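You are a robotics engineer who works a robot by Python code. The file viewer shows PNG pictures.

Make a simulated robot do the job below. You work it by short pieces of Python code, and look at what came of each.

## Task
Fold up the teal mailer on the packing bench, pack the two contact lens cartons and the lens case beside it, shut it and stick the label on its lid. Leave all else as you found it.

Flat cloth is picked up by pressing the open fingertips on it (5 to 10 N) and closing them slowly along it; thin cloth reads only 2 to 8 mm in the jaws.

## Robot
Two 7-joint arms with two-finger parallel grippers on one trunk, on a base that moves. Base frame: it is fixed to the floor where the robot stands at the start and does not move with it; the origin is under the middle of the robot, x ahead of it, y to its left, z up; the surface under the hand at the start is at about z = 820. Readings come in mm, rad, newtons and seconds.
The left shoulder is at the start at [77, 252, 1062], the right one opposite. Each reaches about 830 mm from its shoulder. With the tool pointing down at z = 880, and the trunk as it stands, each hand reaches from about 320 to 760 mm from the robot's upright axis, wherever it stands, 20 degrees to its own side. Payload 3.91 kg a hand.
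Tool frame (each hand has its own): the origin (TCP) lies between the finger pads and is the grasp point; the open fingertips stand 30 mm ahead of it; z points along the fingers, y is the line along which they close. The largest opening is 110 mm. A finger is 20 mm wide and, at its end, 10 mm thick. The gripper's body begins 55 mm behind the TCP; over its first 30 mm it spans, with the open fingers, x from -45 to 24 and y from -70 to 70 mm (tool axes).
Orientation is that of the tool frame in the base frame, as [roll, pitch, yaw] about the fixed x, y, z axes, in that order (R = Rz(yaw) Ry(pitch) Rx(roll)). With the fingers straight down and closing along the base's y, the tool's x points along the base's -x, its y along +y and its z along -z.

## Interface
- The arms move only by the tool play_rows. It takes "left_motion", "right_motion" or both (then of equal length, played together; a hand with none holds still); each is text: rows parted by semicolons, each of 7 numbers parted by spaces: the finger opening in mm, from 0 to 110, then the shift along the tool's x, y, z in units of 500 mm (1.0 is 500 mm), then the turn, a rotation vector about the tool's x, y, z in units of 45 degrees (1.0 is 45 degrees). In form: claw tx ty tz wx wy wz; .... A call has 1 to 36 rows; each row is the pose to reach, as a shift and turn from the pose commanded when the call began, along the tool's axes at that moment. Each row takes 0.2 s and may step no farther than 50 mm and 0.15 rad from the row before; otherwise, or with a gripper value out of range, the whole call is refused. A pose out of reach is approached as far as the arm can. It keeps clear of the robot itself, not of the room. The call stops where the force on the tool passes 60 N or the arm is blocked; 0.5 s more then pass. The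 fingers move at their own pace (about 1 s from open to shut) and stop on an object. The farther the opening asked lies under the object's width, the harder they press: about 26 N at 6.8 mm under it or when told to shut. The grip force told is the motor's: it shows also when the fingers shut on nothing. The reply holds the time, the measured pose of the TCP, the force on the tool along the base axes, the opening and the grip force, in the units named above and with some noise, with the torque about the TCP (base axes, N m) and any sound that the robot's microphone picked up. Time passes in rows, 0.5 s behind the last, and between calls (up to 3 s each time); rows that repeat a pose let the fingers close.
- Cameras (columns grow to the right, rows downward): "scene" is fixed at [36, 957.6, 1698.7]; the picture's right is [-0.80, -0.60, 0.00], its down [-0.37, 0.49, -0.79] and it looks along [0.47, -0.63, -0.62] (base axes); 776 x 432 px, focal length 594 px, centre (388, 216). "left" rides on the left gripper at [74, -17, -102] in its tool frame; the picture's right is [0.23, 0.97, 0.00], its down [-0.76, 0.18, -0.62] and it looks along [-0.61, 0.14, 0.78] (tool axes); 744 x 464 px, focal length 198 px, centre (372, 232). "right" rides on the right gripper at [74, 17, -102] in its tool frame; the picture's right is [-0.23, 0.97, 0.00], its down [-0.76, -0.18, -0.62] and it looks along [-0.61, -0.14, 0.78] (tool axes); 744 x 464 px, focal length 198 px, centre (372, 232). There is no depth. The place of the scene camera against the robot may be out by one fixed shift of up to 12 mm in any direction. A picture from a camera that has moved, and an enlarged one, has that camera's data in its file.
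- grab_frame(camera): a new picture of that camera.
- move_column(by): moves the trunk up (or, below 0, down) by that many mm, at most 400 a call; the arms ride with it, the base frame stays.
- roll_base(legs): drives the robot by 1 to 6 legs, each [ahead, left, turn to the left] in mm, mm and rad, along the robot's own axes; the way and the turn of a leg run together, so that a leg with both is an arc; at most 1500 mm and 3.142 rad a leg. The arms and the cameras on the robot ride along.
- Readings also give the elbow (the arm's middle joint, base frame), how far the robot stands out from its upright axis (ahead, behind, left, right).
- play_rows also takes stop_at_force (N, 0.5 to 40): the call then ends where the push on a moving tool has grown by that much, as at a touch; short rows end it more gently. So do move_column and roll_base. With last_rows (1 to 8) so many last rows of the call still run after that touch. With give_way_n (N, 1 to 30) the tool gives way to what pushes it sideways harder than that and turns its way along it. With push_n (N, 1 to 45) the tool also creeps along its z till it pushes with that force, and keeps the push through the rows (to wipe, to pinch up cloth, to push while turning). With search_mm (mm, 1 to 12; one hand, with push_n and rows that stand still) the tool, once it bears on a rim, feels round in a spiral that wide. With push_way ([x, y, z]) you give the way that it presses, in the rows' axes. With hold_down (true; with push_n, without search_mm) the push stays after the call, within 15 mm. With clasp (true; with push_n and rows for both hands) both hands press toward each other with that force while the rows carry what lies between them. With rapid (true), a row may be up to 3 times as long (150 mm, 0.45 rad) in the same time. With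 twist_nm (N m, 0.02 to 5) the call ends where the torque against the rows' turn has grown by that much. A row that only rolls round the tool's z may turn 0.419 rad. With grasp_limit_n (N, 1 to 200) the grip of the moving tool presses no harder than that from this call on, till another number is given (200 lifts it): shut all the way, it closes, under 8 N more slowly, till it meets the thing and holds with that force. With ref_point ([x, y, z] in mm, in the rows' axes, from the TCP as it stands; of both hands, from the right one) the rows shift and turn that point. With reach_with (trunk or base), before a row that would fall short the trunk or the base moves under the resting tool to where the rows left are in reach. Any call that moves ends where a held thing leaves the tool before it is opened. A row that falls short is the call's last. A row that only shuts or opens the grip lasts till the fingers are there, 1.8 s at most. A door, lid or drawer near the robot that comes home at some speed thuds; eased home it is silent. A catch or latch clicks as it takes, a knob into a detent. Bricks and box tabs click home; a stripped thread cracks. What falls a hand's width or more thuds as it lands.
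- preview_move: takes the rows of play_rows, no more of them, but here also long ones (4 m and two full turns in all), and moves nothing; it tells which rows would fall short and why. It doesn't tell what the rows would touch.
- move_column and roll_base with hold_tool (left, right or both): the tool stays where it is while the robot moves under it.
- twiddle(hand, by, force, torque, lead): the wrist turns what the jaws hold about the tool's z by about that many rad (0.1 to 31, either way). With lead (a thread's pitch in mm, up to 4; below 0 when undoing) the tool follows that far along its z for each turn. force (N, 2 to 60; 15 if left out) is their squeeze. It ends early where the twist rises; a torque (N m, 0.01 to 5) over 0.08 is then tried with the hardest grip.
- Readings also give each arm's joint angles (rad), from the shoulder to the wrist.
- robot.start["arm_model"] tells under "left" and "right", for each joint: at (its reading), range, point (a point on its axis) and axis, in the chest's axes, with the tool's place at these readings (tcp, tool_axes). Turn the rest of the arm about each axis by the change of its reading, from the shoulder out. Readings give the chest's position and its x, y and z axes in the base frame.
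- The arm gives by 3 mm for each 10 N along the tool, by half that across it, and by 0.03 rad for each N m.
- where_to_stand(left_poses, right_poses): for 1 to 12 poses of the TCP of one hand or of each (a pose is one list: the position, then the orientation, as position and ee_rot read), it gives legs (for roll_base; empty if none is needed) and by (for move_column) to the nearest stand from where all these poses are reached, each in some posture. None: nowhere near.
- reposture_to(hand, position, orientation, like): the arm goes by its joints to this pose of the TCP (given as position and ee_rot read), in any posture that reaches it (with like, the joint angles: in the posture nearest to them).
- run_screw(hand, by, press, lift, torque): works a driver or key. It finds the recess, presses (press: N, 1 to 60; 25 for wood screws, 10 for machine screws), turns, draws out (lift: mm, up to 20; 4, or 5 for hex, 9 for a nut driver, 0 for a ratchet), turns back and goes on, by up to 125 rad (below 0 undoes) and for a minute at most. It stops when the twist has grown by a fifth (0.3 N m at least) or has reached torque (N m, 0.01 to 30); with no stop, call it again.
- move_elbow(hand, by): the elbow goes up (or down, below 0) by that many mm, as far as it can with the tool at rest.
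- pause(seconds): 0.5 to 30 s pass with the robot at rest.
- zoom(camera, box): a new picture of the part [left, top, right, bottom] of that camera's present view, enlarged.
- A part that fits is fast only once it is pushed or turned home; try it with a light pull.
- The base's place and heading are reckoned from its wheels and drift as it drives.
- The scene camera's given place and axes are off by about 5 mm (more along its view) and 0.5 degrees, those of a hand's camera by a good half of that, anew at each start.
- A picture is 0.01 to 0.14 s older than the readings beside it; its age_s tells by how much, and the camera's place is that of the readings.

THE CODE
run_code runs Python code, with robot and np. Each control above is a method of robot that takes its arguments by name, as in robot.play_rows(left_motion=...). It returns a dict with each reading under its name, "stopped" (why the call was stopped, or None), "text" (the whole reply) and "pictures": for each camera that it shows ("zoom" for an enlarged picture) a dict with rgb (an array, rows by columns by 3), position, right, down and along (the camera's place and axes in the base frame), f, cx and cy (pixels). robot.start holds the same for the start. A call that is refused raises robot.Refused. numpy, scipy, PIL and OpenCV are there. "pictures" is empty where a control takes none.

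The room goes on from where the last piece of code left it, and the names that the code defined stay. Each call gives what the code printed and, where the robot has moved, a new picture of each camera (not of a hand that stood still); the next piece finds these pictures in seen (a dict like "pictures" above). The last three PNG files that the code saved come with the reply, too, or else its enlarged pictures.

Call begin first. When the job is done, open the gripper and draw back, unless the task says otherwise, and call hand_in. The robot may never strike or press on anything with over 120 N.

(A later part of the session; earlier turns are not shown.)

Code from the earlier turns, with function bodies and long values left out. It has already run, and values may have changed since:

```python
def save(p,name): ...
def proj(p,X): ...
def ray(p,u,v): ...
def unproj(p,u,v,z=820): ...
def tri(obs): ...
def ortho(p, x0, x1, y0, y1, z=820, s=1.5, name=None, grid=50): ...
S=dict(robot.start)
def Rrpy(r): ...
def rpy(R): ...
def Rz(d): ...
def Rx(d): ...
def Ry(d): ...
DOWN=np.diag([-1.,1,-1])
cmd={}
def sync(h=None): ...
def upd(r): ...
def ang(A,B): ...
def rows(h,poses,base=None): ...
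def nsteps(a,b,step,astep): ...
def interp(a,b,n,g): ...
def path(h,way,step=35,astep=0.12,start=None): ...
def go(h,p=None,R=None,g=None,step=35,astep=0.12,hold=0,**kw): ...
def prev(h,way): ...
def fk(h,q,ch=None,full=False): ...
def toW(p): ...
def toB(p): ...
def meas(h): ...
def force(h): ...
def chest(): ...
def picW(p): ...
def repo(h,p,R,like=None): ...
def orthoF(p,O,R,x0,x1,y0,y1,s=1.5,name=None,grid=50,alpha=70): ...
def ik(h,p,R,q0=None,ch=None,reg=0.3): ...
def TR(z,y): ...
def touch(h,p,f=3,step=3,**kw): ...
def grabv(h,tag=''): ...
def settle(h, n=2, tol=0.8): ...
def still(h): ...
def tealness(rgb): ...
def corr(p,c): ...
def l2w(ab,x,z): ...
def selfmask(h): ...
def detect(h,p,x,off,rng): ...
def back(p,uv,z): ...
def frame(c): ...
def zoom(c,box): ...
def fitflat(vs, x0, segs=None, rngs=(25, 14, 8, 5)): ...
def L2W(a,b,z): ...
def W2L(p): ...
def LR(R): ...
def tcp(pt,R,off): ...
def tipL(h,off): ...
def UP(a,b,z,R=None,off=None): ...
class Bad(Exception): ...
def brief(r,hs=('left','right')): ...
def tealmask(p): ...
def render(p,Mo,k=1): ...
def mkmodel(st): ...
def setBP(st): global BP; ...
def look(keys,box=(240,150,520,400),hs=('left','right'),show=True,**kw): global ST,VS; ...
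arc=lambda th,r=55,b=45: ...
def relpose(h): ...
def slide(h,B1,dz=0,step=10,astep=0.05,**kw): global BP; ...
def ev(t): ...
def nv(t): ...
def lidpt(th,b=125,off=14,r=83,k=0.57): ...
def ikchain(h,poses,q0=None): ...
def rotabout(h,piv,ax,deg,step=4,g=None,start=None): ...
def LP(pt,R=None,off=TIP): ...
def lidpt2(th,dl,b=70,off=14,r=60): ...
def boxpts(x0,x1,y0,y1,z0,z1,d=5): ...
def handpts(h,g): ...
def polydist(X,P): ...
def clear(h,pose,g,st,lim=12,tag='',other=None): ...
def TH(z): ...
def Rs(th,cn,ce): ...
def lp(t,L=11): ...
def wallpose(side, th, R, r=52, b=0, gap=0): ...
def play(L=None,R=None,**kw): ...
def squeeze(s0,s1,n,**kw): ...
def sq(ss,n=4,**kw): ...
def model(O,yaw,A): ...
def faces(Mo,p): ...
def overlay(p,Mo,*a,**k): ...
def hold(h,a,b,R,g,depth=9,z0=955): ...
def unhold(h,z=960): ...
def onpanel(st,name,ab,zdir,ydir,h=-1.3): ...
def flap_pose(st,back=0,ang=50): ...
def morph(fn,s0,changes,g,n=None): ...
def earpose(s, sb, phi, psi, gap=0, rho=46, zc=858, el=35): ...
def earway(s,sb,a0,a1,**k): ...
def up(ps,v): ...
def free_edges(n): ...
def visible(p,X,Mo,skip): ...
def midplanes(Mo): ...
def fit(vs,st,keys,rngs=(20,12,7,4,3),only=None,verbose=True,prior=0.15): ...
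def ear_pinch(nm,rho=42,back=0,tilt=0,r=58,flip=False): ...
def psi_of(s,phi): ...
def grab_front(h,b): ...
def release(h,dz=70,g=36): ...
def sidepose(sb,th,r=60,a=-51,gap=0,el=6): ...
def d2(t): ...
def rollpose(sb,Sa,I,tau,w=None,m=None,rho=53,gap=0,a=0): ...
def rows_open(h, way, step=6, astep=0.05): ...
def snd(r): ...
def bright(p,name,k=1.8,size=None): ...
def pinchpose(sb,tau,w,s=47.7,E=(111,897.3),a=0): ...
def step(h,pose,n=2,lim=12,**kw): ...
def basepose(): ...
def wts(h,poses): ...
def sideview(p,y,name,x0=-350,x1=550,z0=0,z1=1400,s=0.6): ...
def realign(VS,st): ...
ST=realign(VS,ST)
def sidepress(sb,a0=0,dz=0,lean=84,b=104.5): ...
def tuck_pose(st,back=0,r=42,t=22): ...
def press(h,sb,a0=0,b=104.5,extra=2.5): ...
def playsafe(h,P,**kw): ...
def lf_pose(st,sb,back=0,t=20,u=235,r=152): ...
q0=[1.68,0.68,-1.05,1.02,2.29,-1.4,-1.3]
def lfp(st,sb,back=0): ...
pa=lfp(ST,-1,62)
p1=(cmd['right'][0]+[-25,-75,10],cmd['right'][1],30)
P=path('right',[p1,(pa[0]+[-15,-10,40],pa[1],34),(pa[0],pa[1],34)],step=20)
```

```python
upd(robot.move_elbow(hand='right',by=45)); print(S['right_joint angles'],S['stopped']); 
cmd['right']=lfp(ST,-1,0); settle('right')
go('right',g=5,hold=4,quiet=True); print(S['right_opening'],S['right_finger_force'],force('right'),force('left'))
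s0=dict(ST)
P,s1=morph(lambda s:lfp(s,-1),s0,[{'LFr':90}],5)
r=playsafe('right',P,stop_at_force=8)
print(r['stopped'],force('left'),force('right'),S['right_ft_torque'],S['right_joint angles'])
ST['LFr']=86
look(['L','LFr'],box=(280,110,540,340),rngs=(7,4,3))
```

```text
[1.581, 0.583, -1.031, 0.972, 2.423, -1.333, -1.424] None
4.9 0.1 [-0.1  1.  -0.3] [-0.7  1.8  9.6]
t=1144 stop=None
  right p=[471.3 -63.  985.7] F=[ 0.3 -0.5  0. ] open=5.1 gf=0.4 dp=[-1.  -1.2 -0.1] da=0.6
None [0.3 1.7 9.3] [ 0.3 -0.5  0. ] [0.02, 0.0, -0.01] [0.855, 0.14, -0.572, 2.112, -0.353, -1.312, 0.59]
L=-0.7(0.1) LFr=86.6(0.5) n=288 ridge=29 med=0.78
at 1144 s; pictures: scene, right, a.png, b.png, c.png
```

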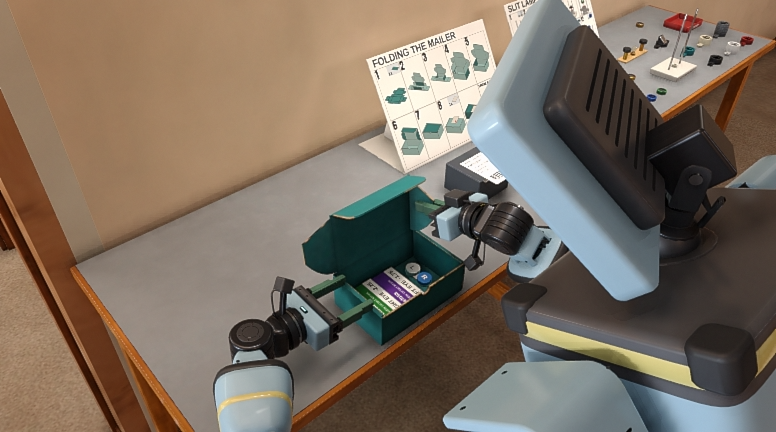

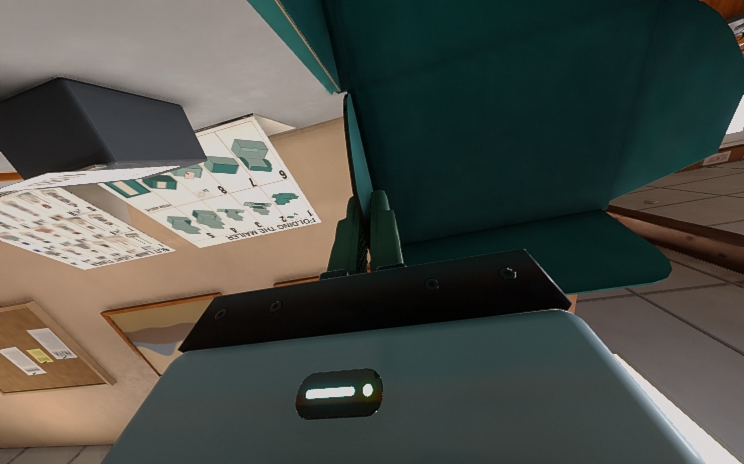

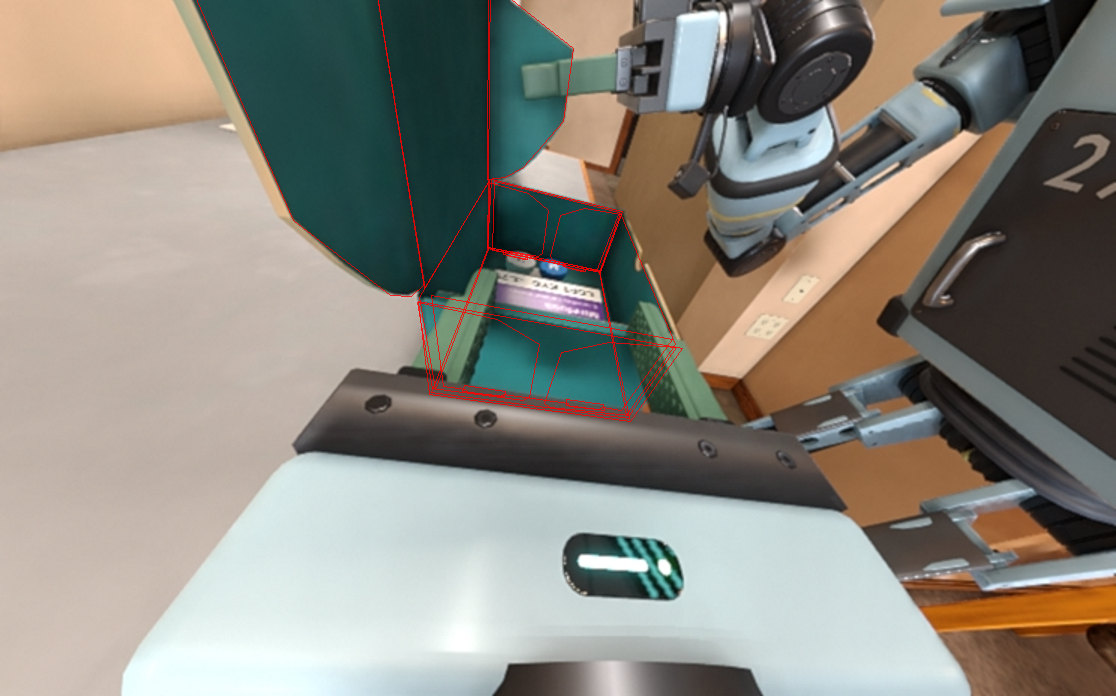

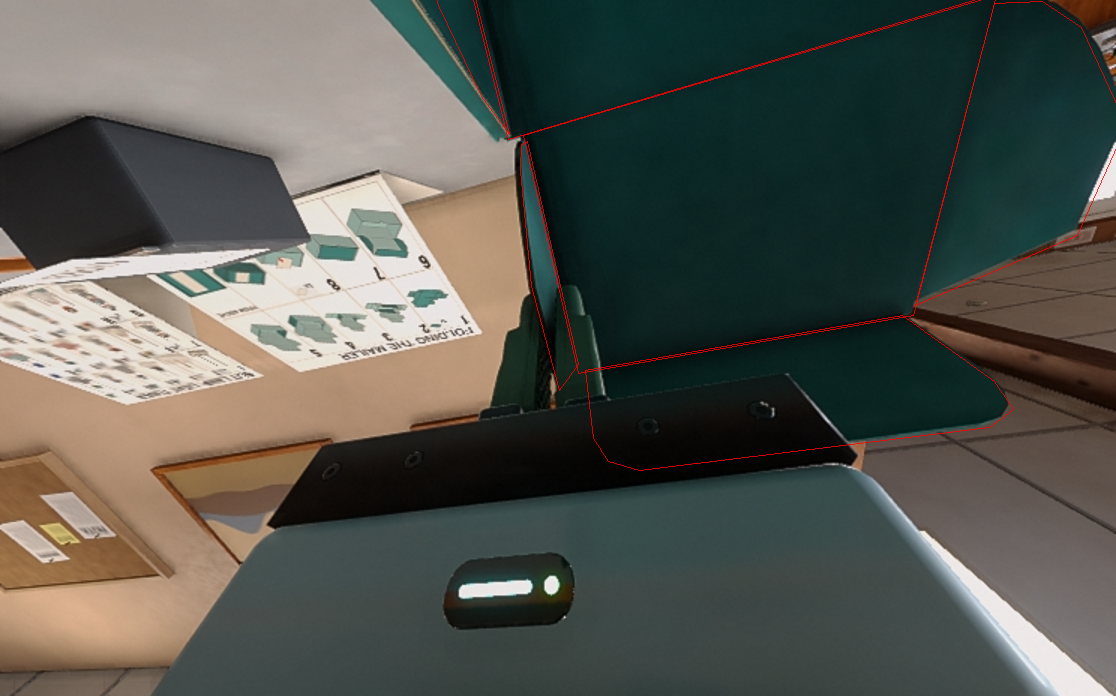

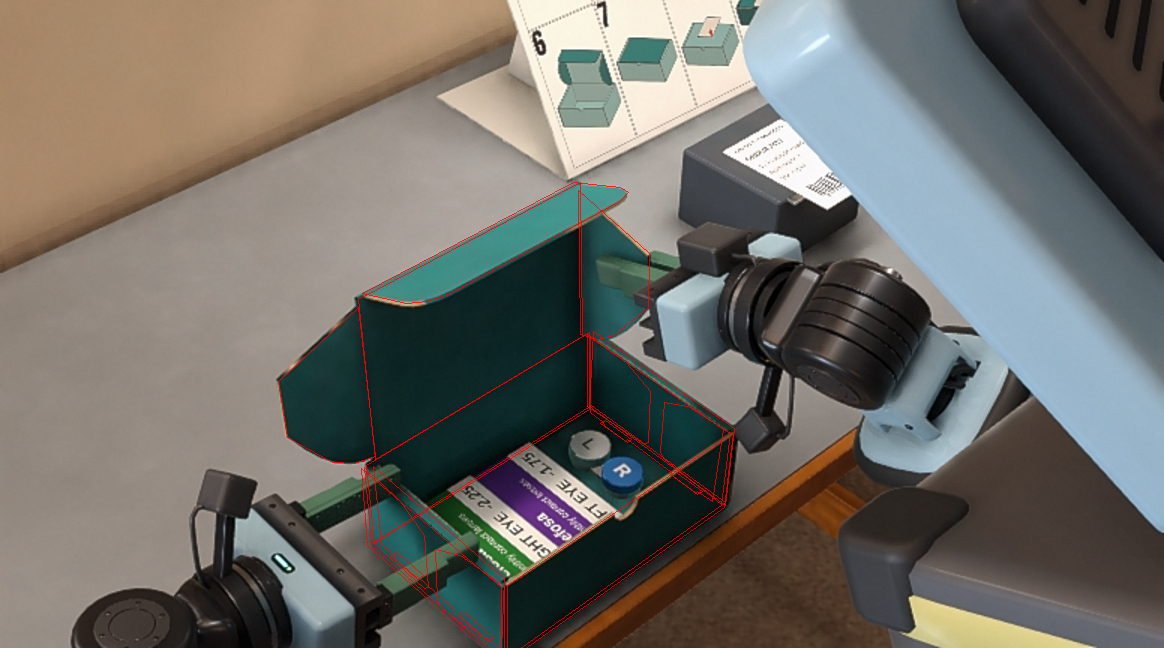

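```python
P,s2=morph(lambda s:lfp(s,-1),s1,[{'LFr':122}],5)
r=playsafe('right',P,stop_at_force=8)
print(r['stopped'],force('left'),force('right'),S['right_ft_torque'],S['right_joint angles'])
ST['LFr']=118; look(['L','LFr'],box=(280,110,540,340),rngs=(7,4,3),show=False)
P,s3=morph(lambda s:lfp(s,-1),s2,[{'LFr':105}],10); P2,s3=morph(lambda s:lfp(s,-1),s3,[{'LFr':88}],24)
r=playsafe('right',P+P2,stop_at_force=8)
go('right',*lfp(s3,-1,50),step=12,quiet=True)
ST['LFr']=85; look(['x','y','yaw','L','LFr'],box=(280,110,540,340),rngs=(7,4,3))
```

```text
t=1146 stop=None
  right p=[479.6 -31.1 986.8] F=[-0.5 -1.9 -0.6] open=5.1 gf=0.7 dp=[-0.7 -0.2  1.5] da=0.6
None [-0.   2.2  9.5] [-0.5 -1.9 -0.6] [0.01, 0.03, -0.02] [0.979, -0.187, -0.682, 1.723, -0.988, -1.628, 0.864]
L=-2.0(0.1) LFr=118.1(0.6) n=225 ridge=15 med=0.72
t=1149 stop=None
  right p=[471.8 -65.4 987.3] F=[-0.2  0.3 -0.1] open=24.1 gf=0.0 dp=[-0.7 -1.5  1.5] da=0.5
x=448.8(0.2) y=34.5(0.2) yaw=0.9(0.1) L=-2.8(0.1) LFr=80.5(0.4) n=330 ridge=35 med=0.59
at 1151 s; pictures: scene, right, a.png, b.png, c.png
```

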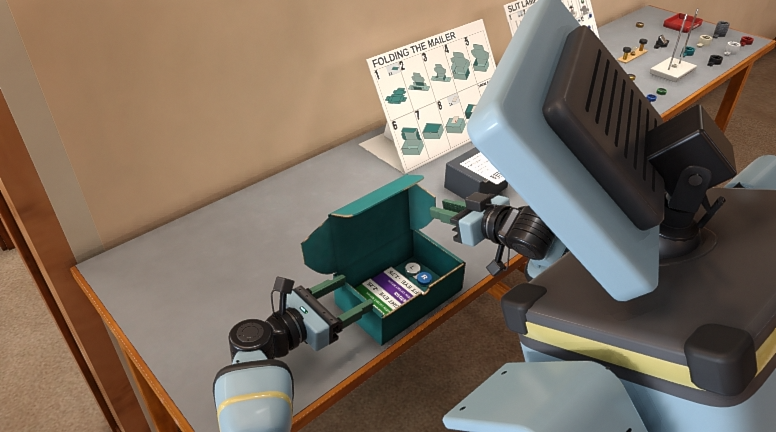

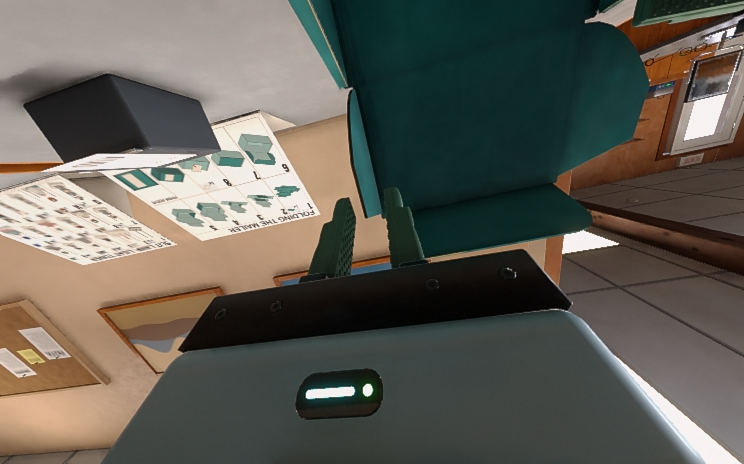

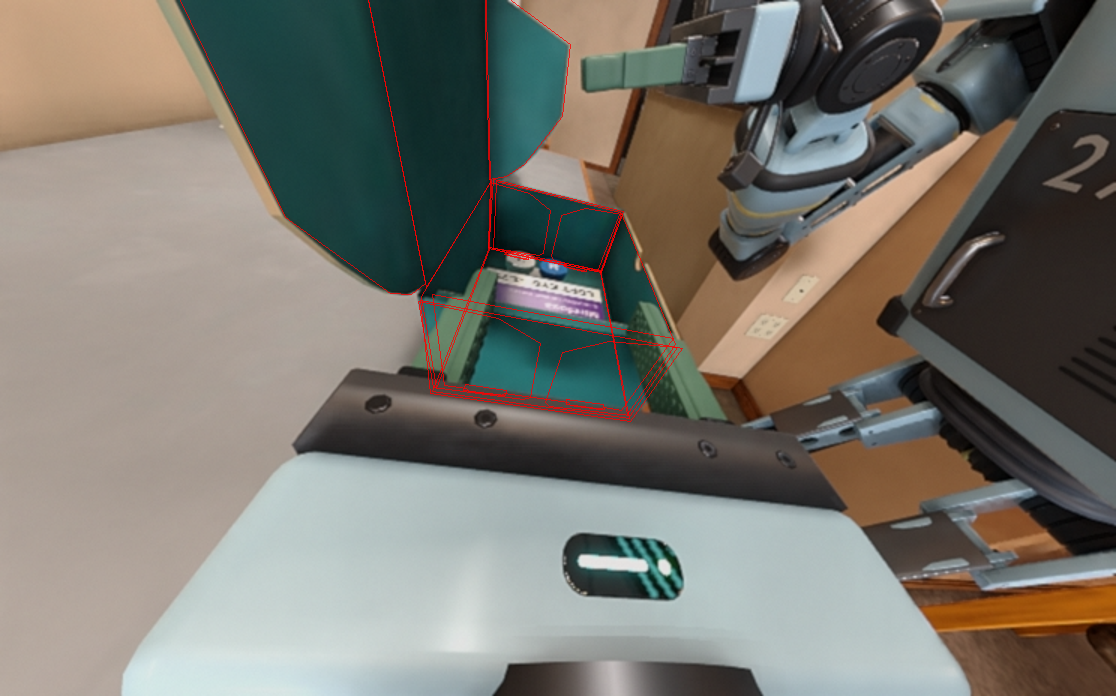

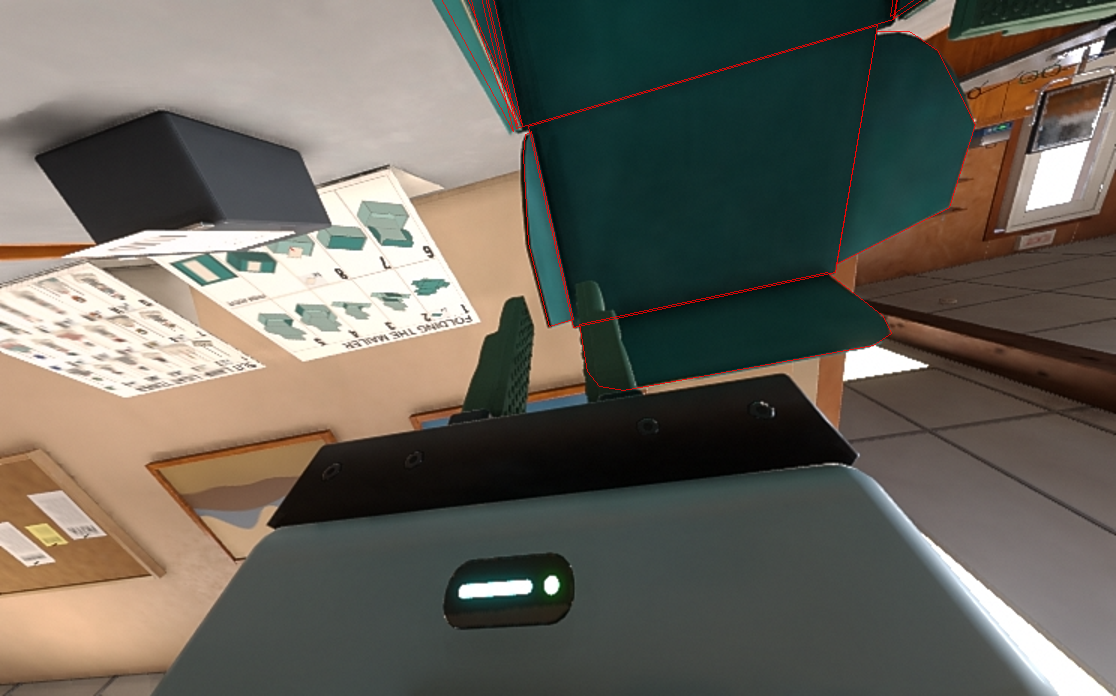

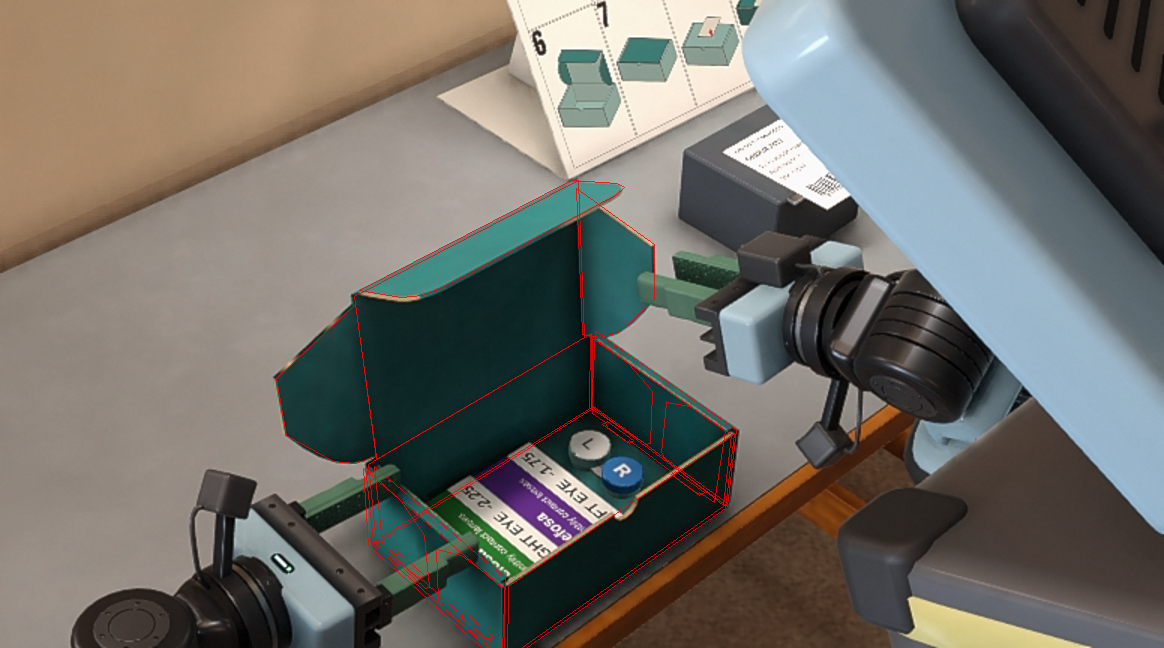

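```python
s0=dict(ST); s0['LFr']=82
clear('right',lfp({**s0,'LFr':128},-1),5,{**s0,'LFr':124},lim=18)
go('right',*lfp(s0,-1,0),step=10,quiet=True); settle('right')
go('right',g=5,hold=3,quiet=True)
P,s2=morph(lambda s:lfp(s,-1),s0,[{'LFr':128}],5)
r=playsafe('right',P,stop_at_force=8)
ST['LFr']=123; look(['L','LFr'],box=(280,110,540,340),rngs=(7,4,3),show=False)
P,s3=morph(lambda s:lfp(s,-1),s2,[{'LFr':108}],10); P2,s3=morph(lambda s:lfp(s,-1),s3,[{'LFr':88}],24)
r=playsafe('right',P+P2,stop_at_force=8)
go('right',*lfp(s3,-1,50),step=12,quiet=True)
ST['LFr']=85; look(['x','y','yaw','L','LFr'],box=(280,110,540,340),rngs=(7,4,3),show=False)
z=zoom('right',(290,50,420,240)); overlay(z,mkmodel(ST),'a.png',k=1.5); print(force('left'))
```

```text
tip-L 12; tip-LFr 0; finger-LFr 0; body-T 13
t=1158 stop=None
  right p=[484.  -25.1 987.3] F=[ 0.4 -1.9 -0.8] open=4.6 gf=0.7 dp=[-0.5  1.3  1.4] da=0.2
L=-3.9(0.1) LFr=125.5(0.5) n=214 ridge=14 med=0.43
t=1161 stop=None
  right p=[473.  -64.1 987.3] F=[ 0.3 -0.5 -0.7] open=24.4 gf=0.0 dp=[-0.1  0.3  0.3] da=0.4
x=448.7(0.2) y=32.9(0.2) yaw=1.0(0.1) L=-4.1(0.1) LFr=88.6(0.4) n=338 ridge=30 med=0.60
[-0.7  2.8  7. ]
at 1163 s; pictures: scene, a.png
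```

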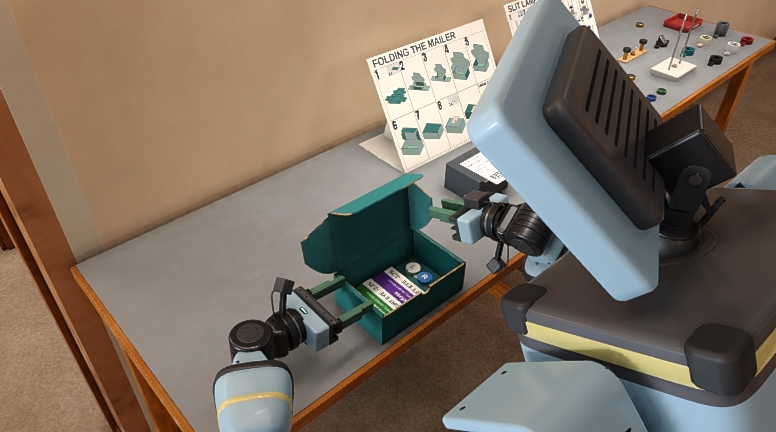

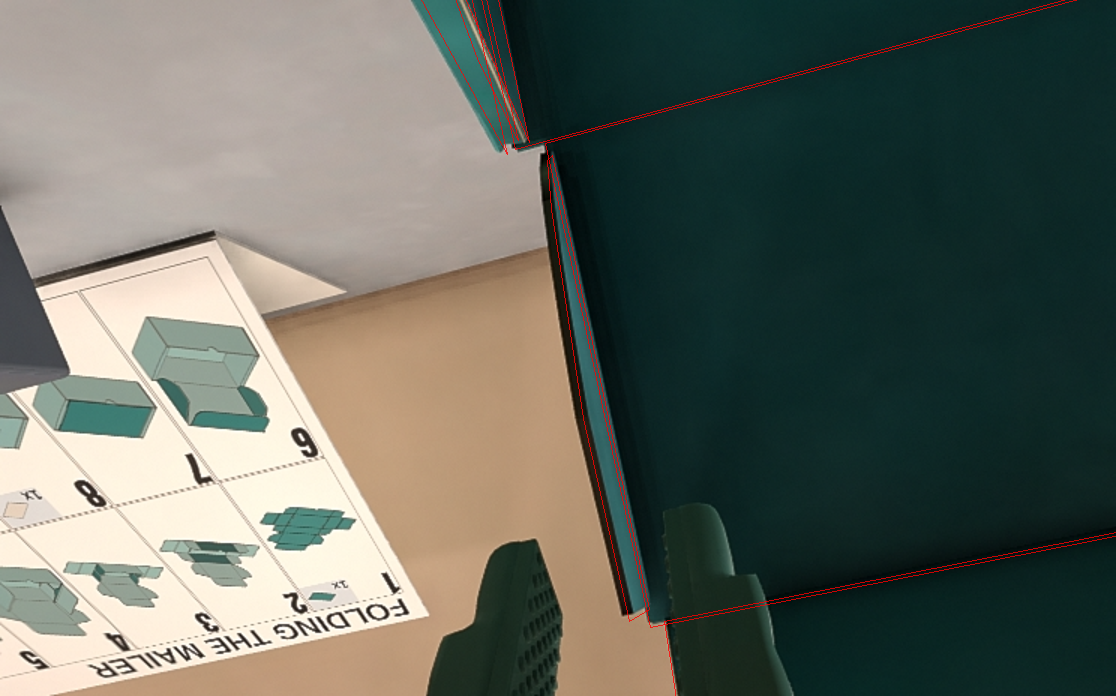

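```python
ST.update(y=34.2); setBP(ST)
sync('left'); go('left',cmd['left'][0]+[0,3,14],step=4,quiet=True); go('left',*sidepress(1,-10,45,b=170),step=15,quiet=True)
pa=sidepress(-1,-8,45,b=150)
P=path('right',[(L2W(-60,-150,1000),LR(Rz(20)@Ry(-65)@DOWN),70),(L2W(-30,-250,1030),LR(DOWN),70),(L2W(-20,-250,1020),LR(Rz(-90)@DOWN),70),(pa[0],pa[1],70)],step=25)
for q in P[::3]: clear('right',q,70,ST,tag='p',lim=20)
play(R=P,quiet=True)
go('right',*sidepress(-1,-8,10,b=100),step=10,quiet=True); settle('right')
look(['x','y','yaw'],box=(280,140,540,370),rngs=(4,3),show=False)
go('right',*sidepress(-1,-8,6,b=100),step=10,quiet=True); settle('right')
press('right',-1,-8,b=100,extra=5)
print(S['right_joint angles'],S['left_joint angles'])
ikchain('left',[lfp(ST,1,62)]+[lfp({**ST,'LFl':T},1) for T in (0,30,50,70,90,110,128)],[1.59,0.67,-0.97,0.97,2.41,-1.41,-1.39])
```

```text
p 
p 
p 
p 
p 
p 
p 
p 
p 
p 
p 
p 
p 
p 
x=448.7(0.1) y=33.0(0.2) yaw=1.3(0.1) n=362 ridge=20 med=0.88
t=1181 stop=TOUCH stopped in row 4 (right hand): t
  right p=[443.4 -95.6 912.1] F=[ 0.3  0.3 -0.5] open=69.8 gf=0.2 dp=[-0.2  0.4  0. ] da=0.4
touch True [ -8.  -99.6 899.1]
[-1.1  0.3  8.7] [0.32, 0.12, 0.03]
[1.164, 0.689, -0.822, 1.381, 2.416, -1.121, 1.59] [1.25, 0.829, -0.887, 1.461, 2.527, -1.119, 1.618]
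[1.59, 0.61, -0.98, 0.95, 2.41, -1.39, -1.36] err 0.0 elbow [ 221.9  470.4 1040.9] wrist [ 528.4  434.4 1042.3]
[1.57, 0.54, -1.01, 1.02, 2.38, -1.27, -1.33] err 0.0 elbow [ 229.6  449.6 1028.2] wrist [ 528.9  374.2 1027.3]
[1.33, 0.78, -0.9, 1.71, 1.73, -0.6, -0.54] err 0.0 elbow [159.7 515.4 997.1] wrist [ 409.2  339.2 1041. ]
[1.12, 0.67, -0.7, 1.99, 0.75, -0.75, 0.31] err 0.0 elbow [140.5 488.8 944.3] wrist [ 346.3  283.7 1048.2]
[1.02, 0.43, -0.67, 2.11, 0.15, -1.13, 0.63] err 0.0 elbow [142.3 419.5 896.4] wrist [ 306.1  210.  1053. ]
[1.04, 0.2, -0.78, 2.04, -0.3, -1.46, 0.79] err 0.0 elbow [158.  344.2 882.4] wrist [ 293.3  126.8 1054.7]
[1.12, -0.0, -0.87, 1.82, -0.63, -1.72, 0.92] err 0.0 elbow [178.8 275.  895.2] wrist [ 309.6   44.2 1053. ]
[1.22, -0.17, -0.89, 1.5, -0.81, -1.9, 1.07] err 0.0 elbow [197.1 217.9 924.7] wrist [ 347.5  -21.3 1048.9]
at 1183 s; pictures: scene, right, left, 1788_zoom.png
```

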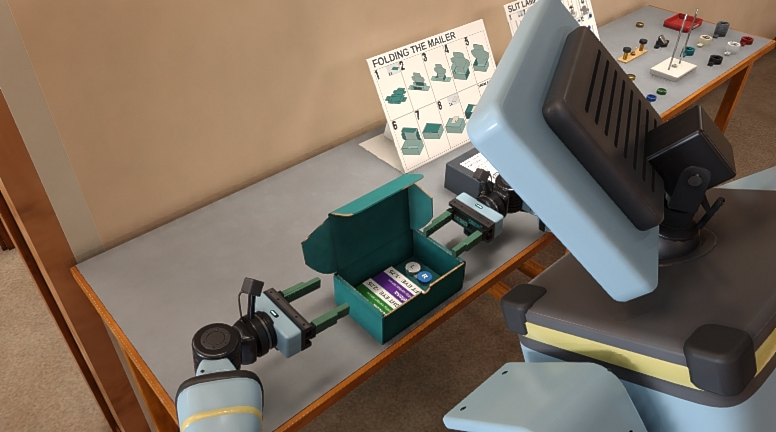

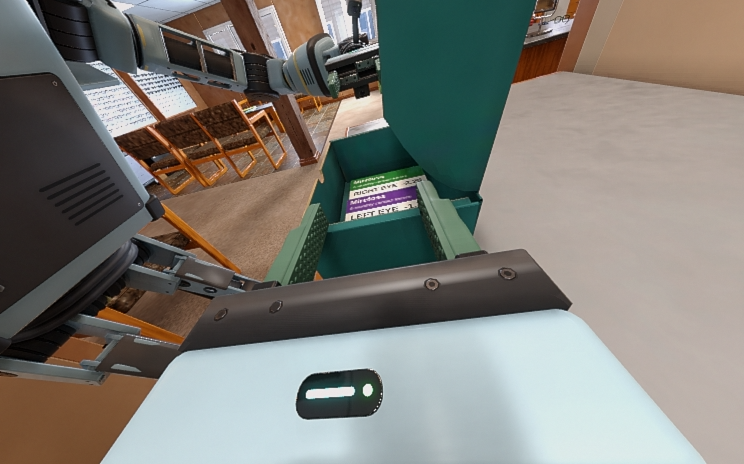

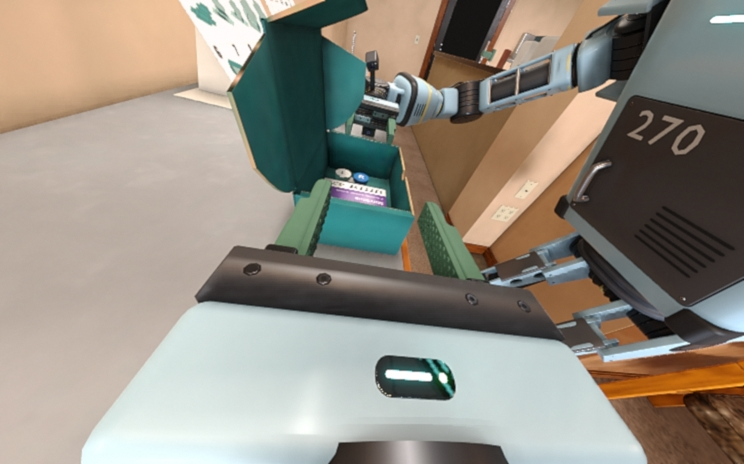

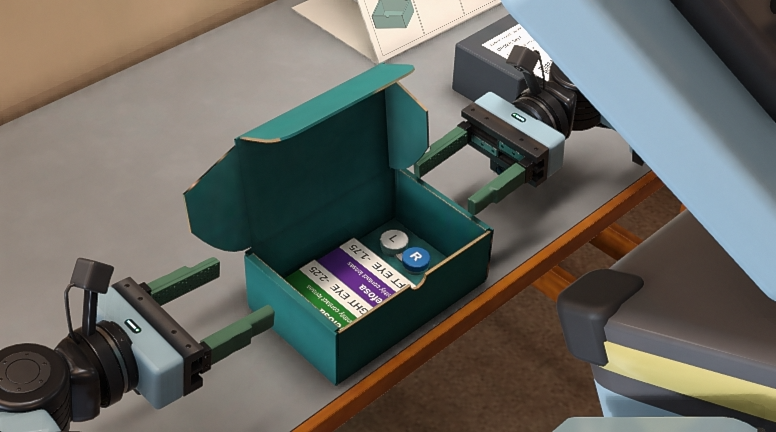

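```python
pa=lfp(ST,1,62)
zmid=np.array([0,-np.cos(np.radians(15)),-np.sin(np.radians(15))]); Rmid=LR(TR(zmid,np.cross(zmid,[-1,0,0])))
print(np.round(Rmid[:,0],2))
P=path('left',[(L2W(10,230,1000),None,34),(L2W(40,240,1020),Rmid,34),(pa[0]+[-10,10,25],pa[1],34),(pa[0],pa[1],34)],step=20)
for q in P[::3]: clear('left',q,34,ST,tag='p',lim=20)
play(L=P,quiet=True)
upd(robot.move_elbow(hand='left',by=45)); print(S['left_joint angles'],S['stopped']); cmd['left']=pa; settle('left')
look(['x','y','yaw','L','LFl'],box=(280,110,540,340),rngs=(7,4,3),show=False)
go('left',*lfp(ST,1,20),step=12,quiet=True); settle('left')
go('left',*lfp(ST,1,0),step=8,quiet=True); settle('left')
look([],box=(260,140,520,370)); print(force('left'),force('right'),S['left_joint angles'])
```

```text
[-1. -0.  0.]
p 
p 
p 
p 
p 
p 
p 
p 
p 
p 
p 
[1.606, 0.625, -1.009, 0.958, 2.436, -1.381, -1.367] None
x=449.5(0.2) y=32.4(0.2) yaw=1.4(0.1) L=-4.4(0.1) LFl=2.2(0.4) n=375 ridge=15 med=0.77
[ 0.6 -0.7  0.2] [0.4 0.5 8.5] [1.564, 0.578, -1.031, 1.077, 2.398, -1.201, -1.302]
at 1198 s; pictures: scene, left, a.png, b.png, c.png
```

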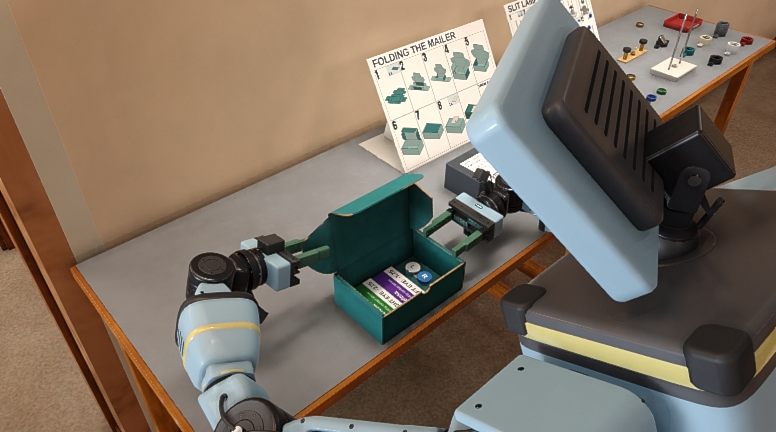

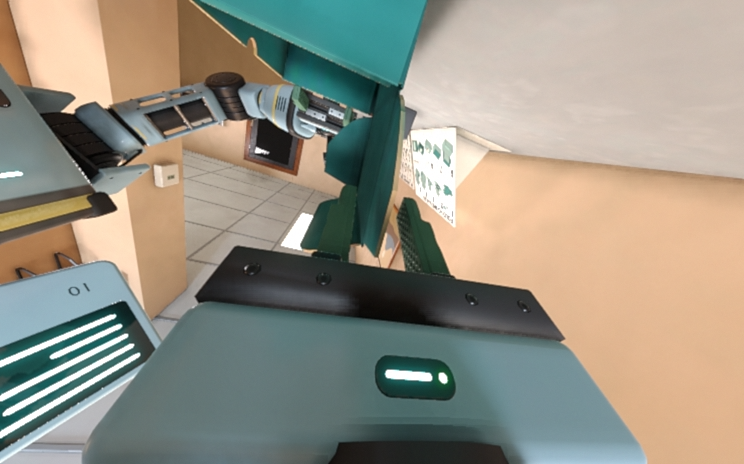

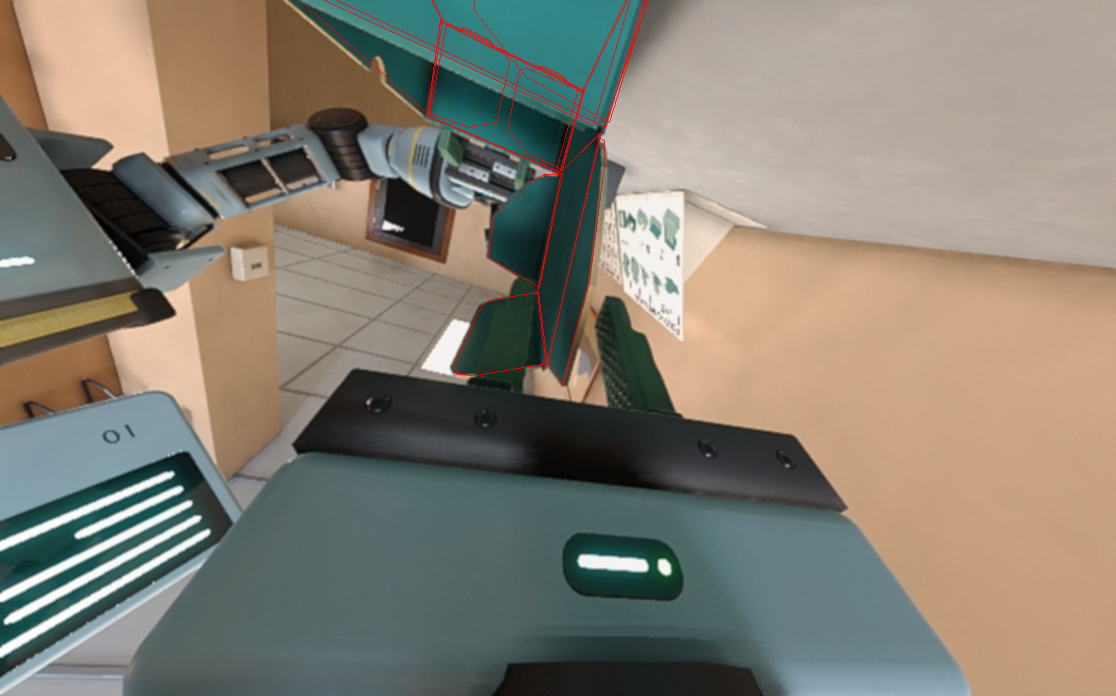

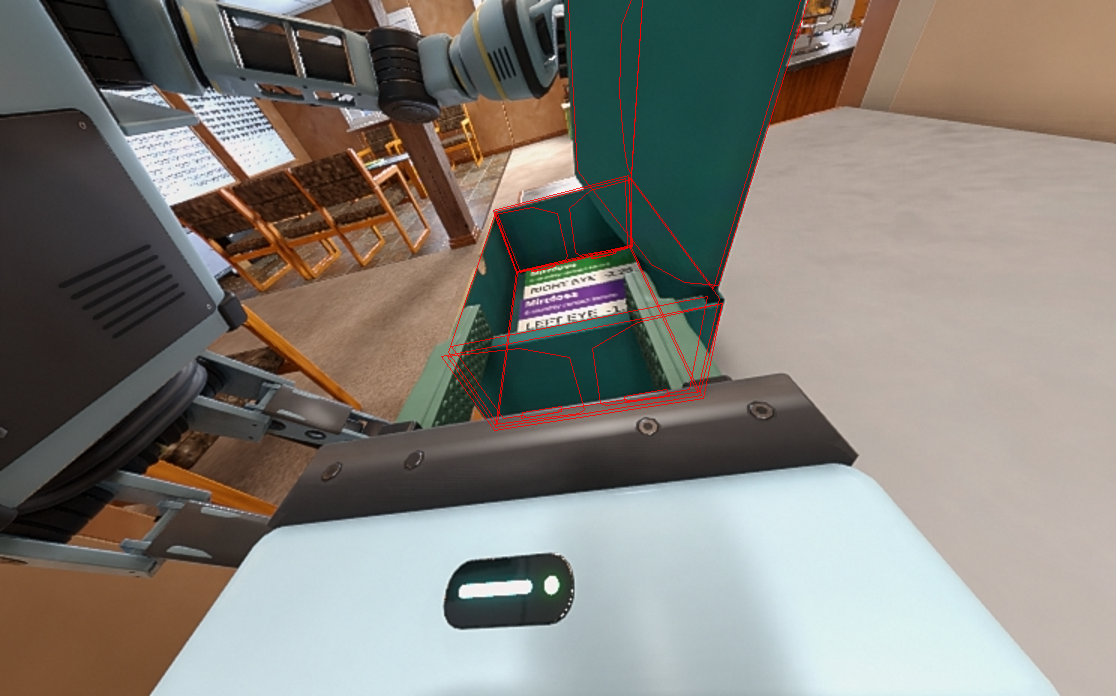

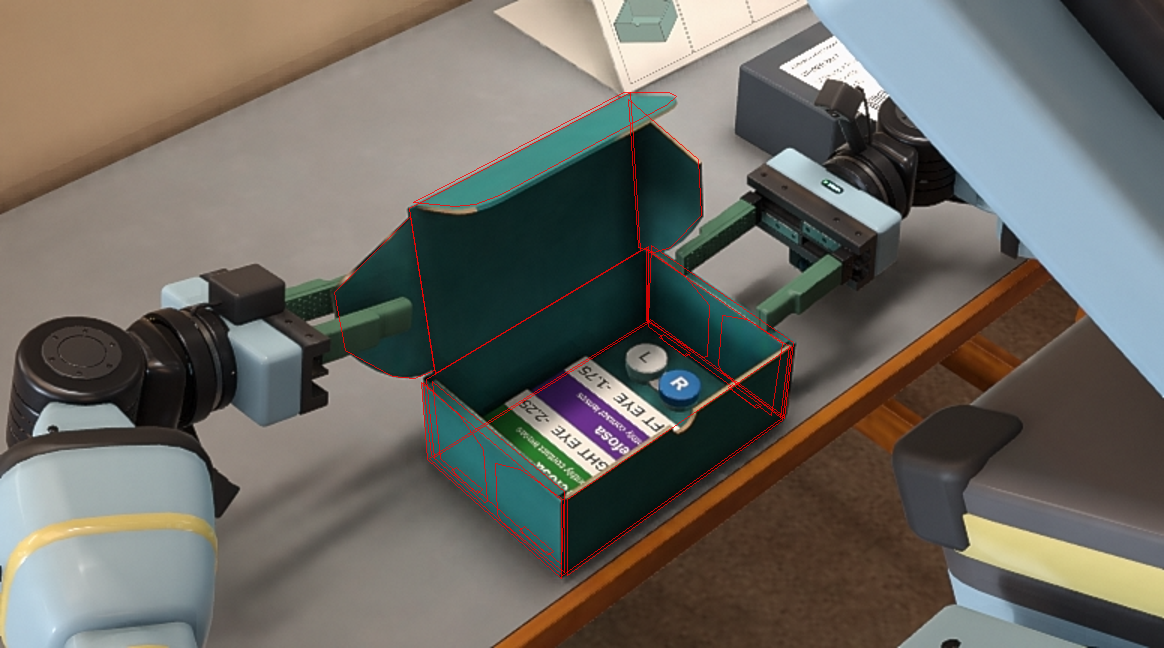

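```python
s0=dict(ST)
for T in (60,90,110,125): clear('left',lfp({**s0,'LFl':T},1),5,{**s0,'LFl':T},lim=15,tag=str(T),other=(*meas('right'),70))
go('left',g=5,hold=4,quiet=True); print(S['left_opening'],S['left_finger_force'],force('right'),force('left'))
P,s2=morph(lambda s:lfp(s,1),s0,[{'LFl':125}],5)
r=playsafe('left',P,stop_at_force=8)
print(r['stopped'],force('left'),force('right'),S['left_joint angles'])
if not r['stopped']:
    ST['LFl']=121; look(['L','LFl'],box=(260,140,520,370),rngs=(7,4,3),show=False)
    P,s3=morph(lambda s:lfp(s,1),s2,[{'LFl':106}],10); P2,s3=morph(lambda s:lfp(s,1),s3,[{'LFl':87}],24)
    r=playsafe('left',P+P2,stop_at_force=8)
    go('left',*lfp(s3,1,50),step=12,quiet=True)
    ST['LFl']=85; look(['x','y','yaw','L','LFl'],box=(260,140,520,370),rngs=(7,4,3))
```

```text
60 tip-LFl 1; finger-LFl 1
90 tip-LFl 1; finger-LFl 1
110 tip-LFl 1; finger-LFl 1
125 tip-L 14; tip-LFl 1; finger-LFl 1; body-T 14
4.1 0.1 [-0.3  0.5  8.6] [ 0.3  0.2 -0.2]
t=1207 stop=None
  left p=[484.   97.9 989.5] F=[-0.7  0.9  0. ] open=4.4 gf=0.5 dp=[0.4 0.7 2.3] da=0.3
None [-0.7  0.9  0. ] [ 0.3 -0.   8.3] [1.133, -0.216, -0.789, 1.555, -0.904, -1.798, 0.962]
L=-3.4(0.1) LFl=124.7(0.5) n=256 ridge=11 med=0.71
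t=1210 stop=None
  left p=[471.2 131.2 988. ] F=[-0.3  0.1 -0.9] open=24.5 gf=0.2 dp=[-1.3 -2.1 -0.5] da=0.2
x=450.8(0.2) y=33.1(0.2) yaw=1.1(0.1) L=-3.2(0.2) LFl=85.3(0.4) n=386 ridge=25 med=1.00
at 1212 s; pictures: scene, left, a.png, b.png, c.png
```

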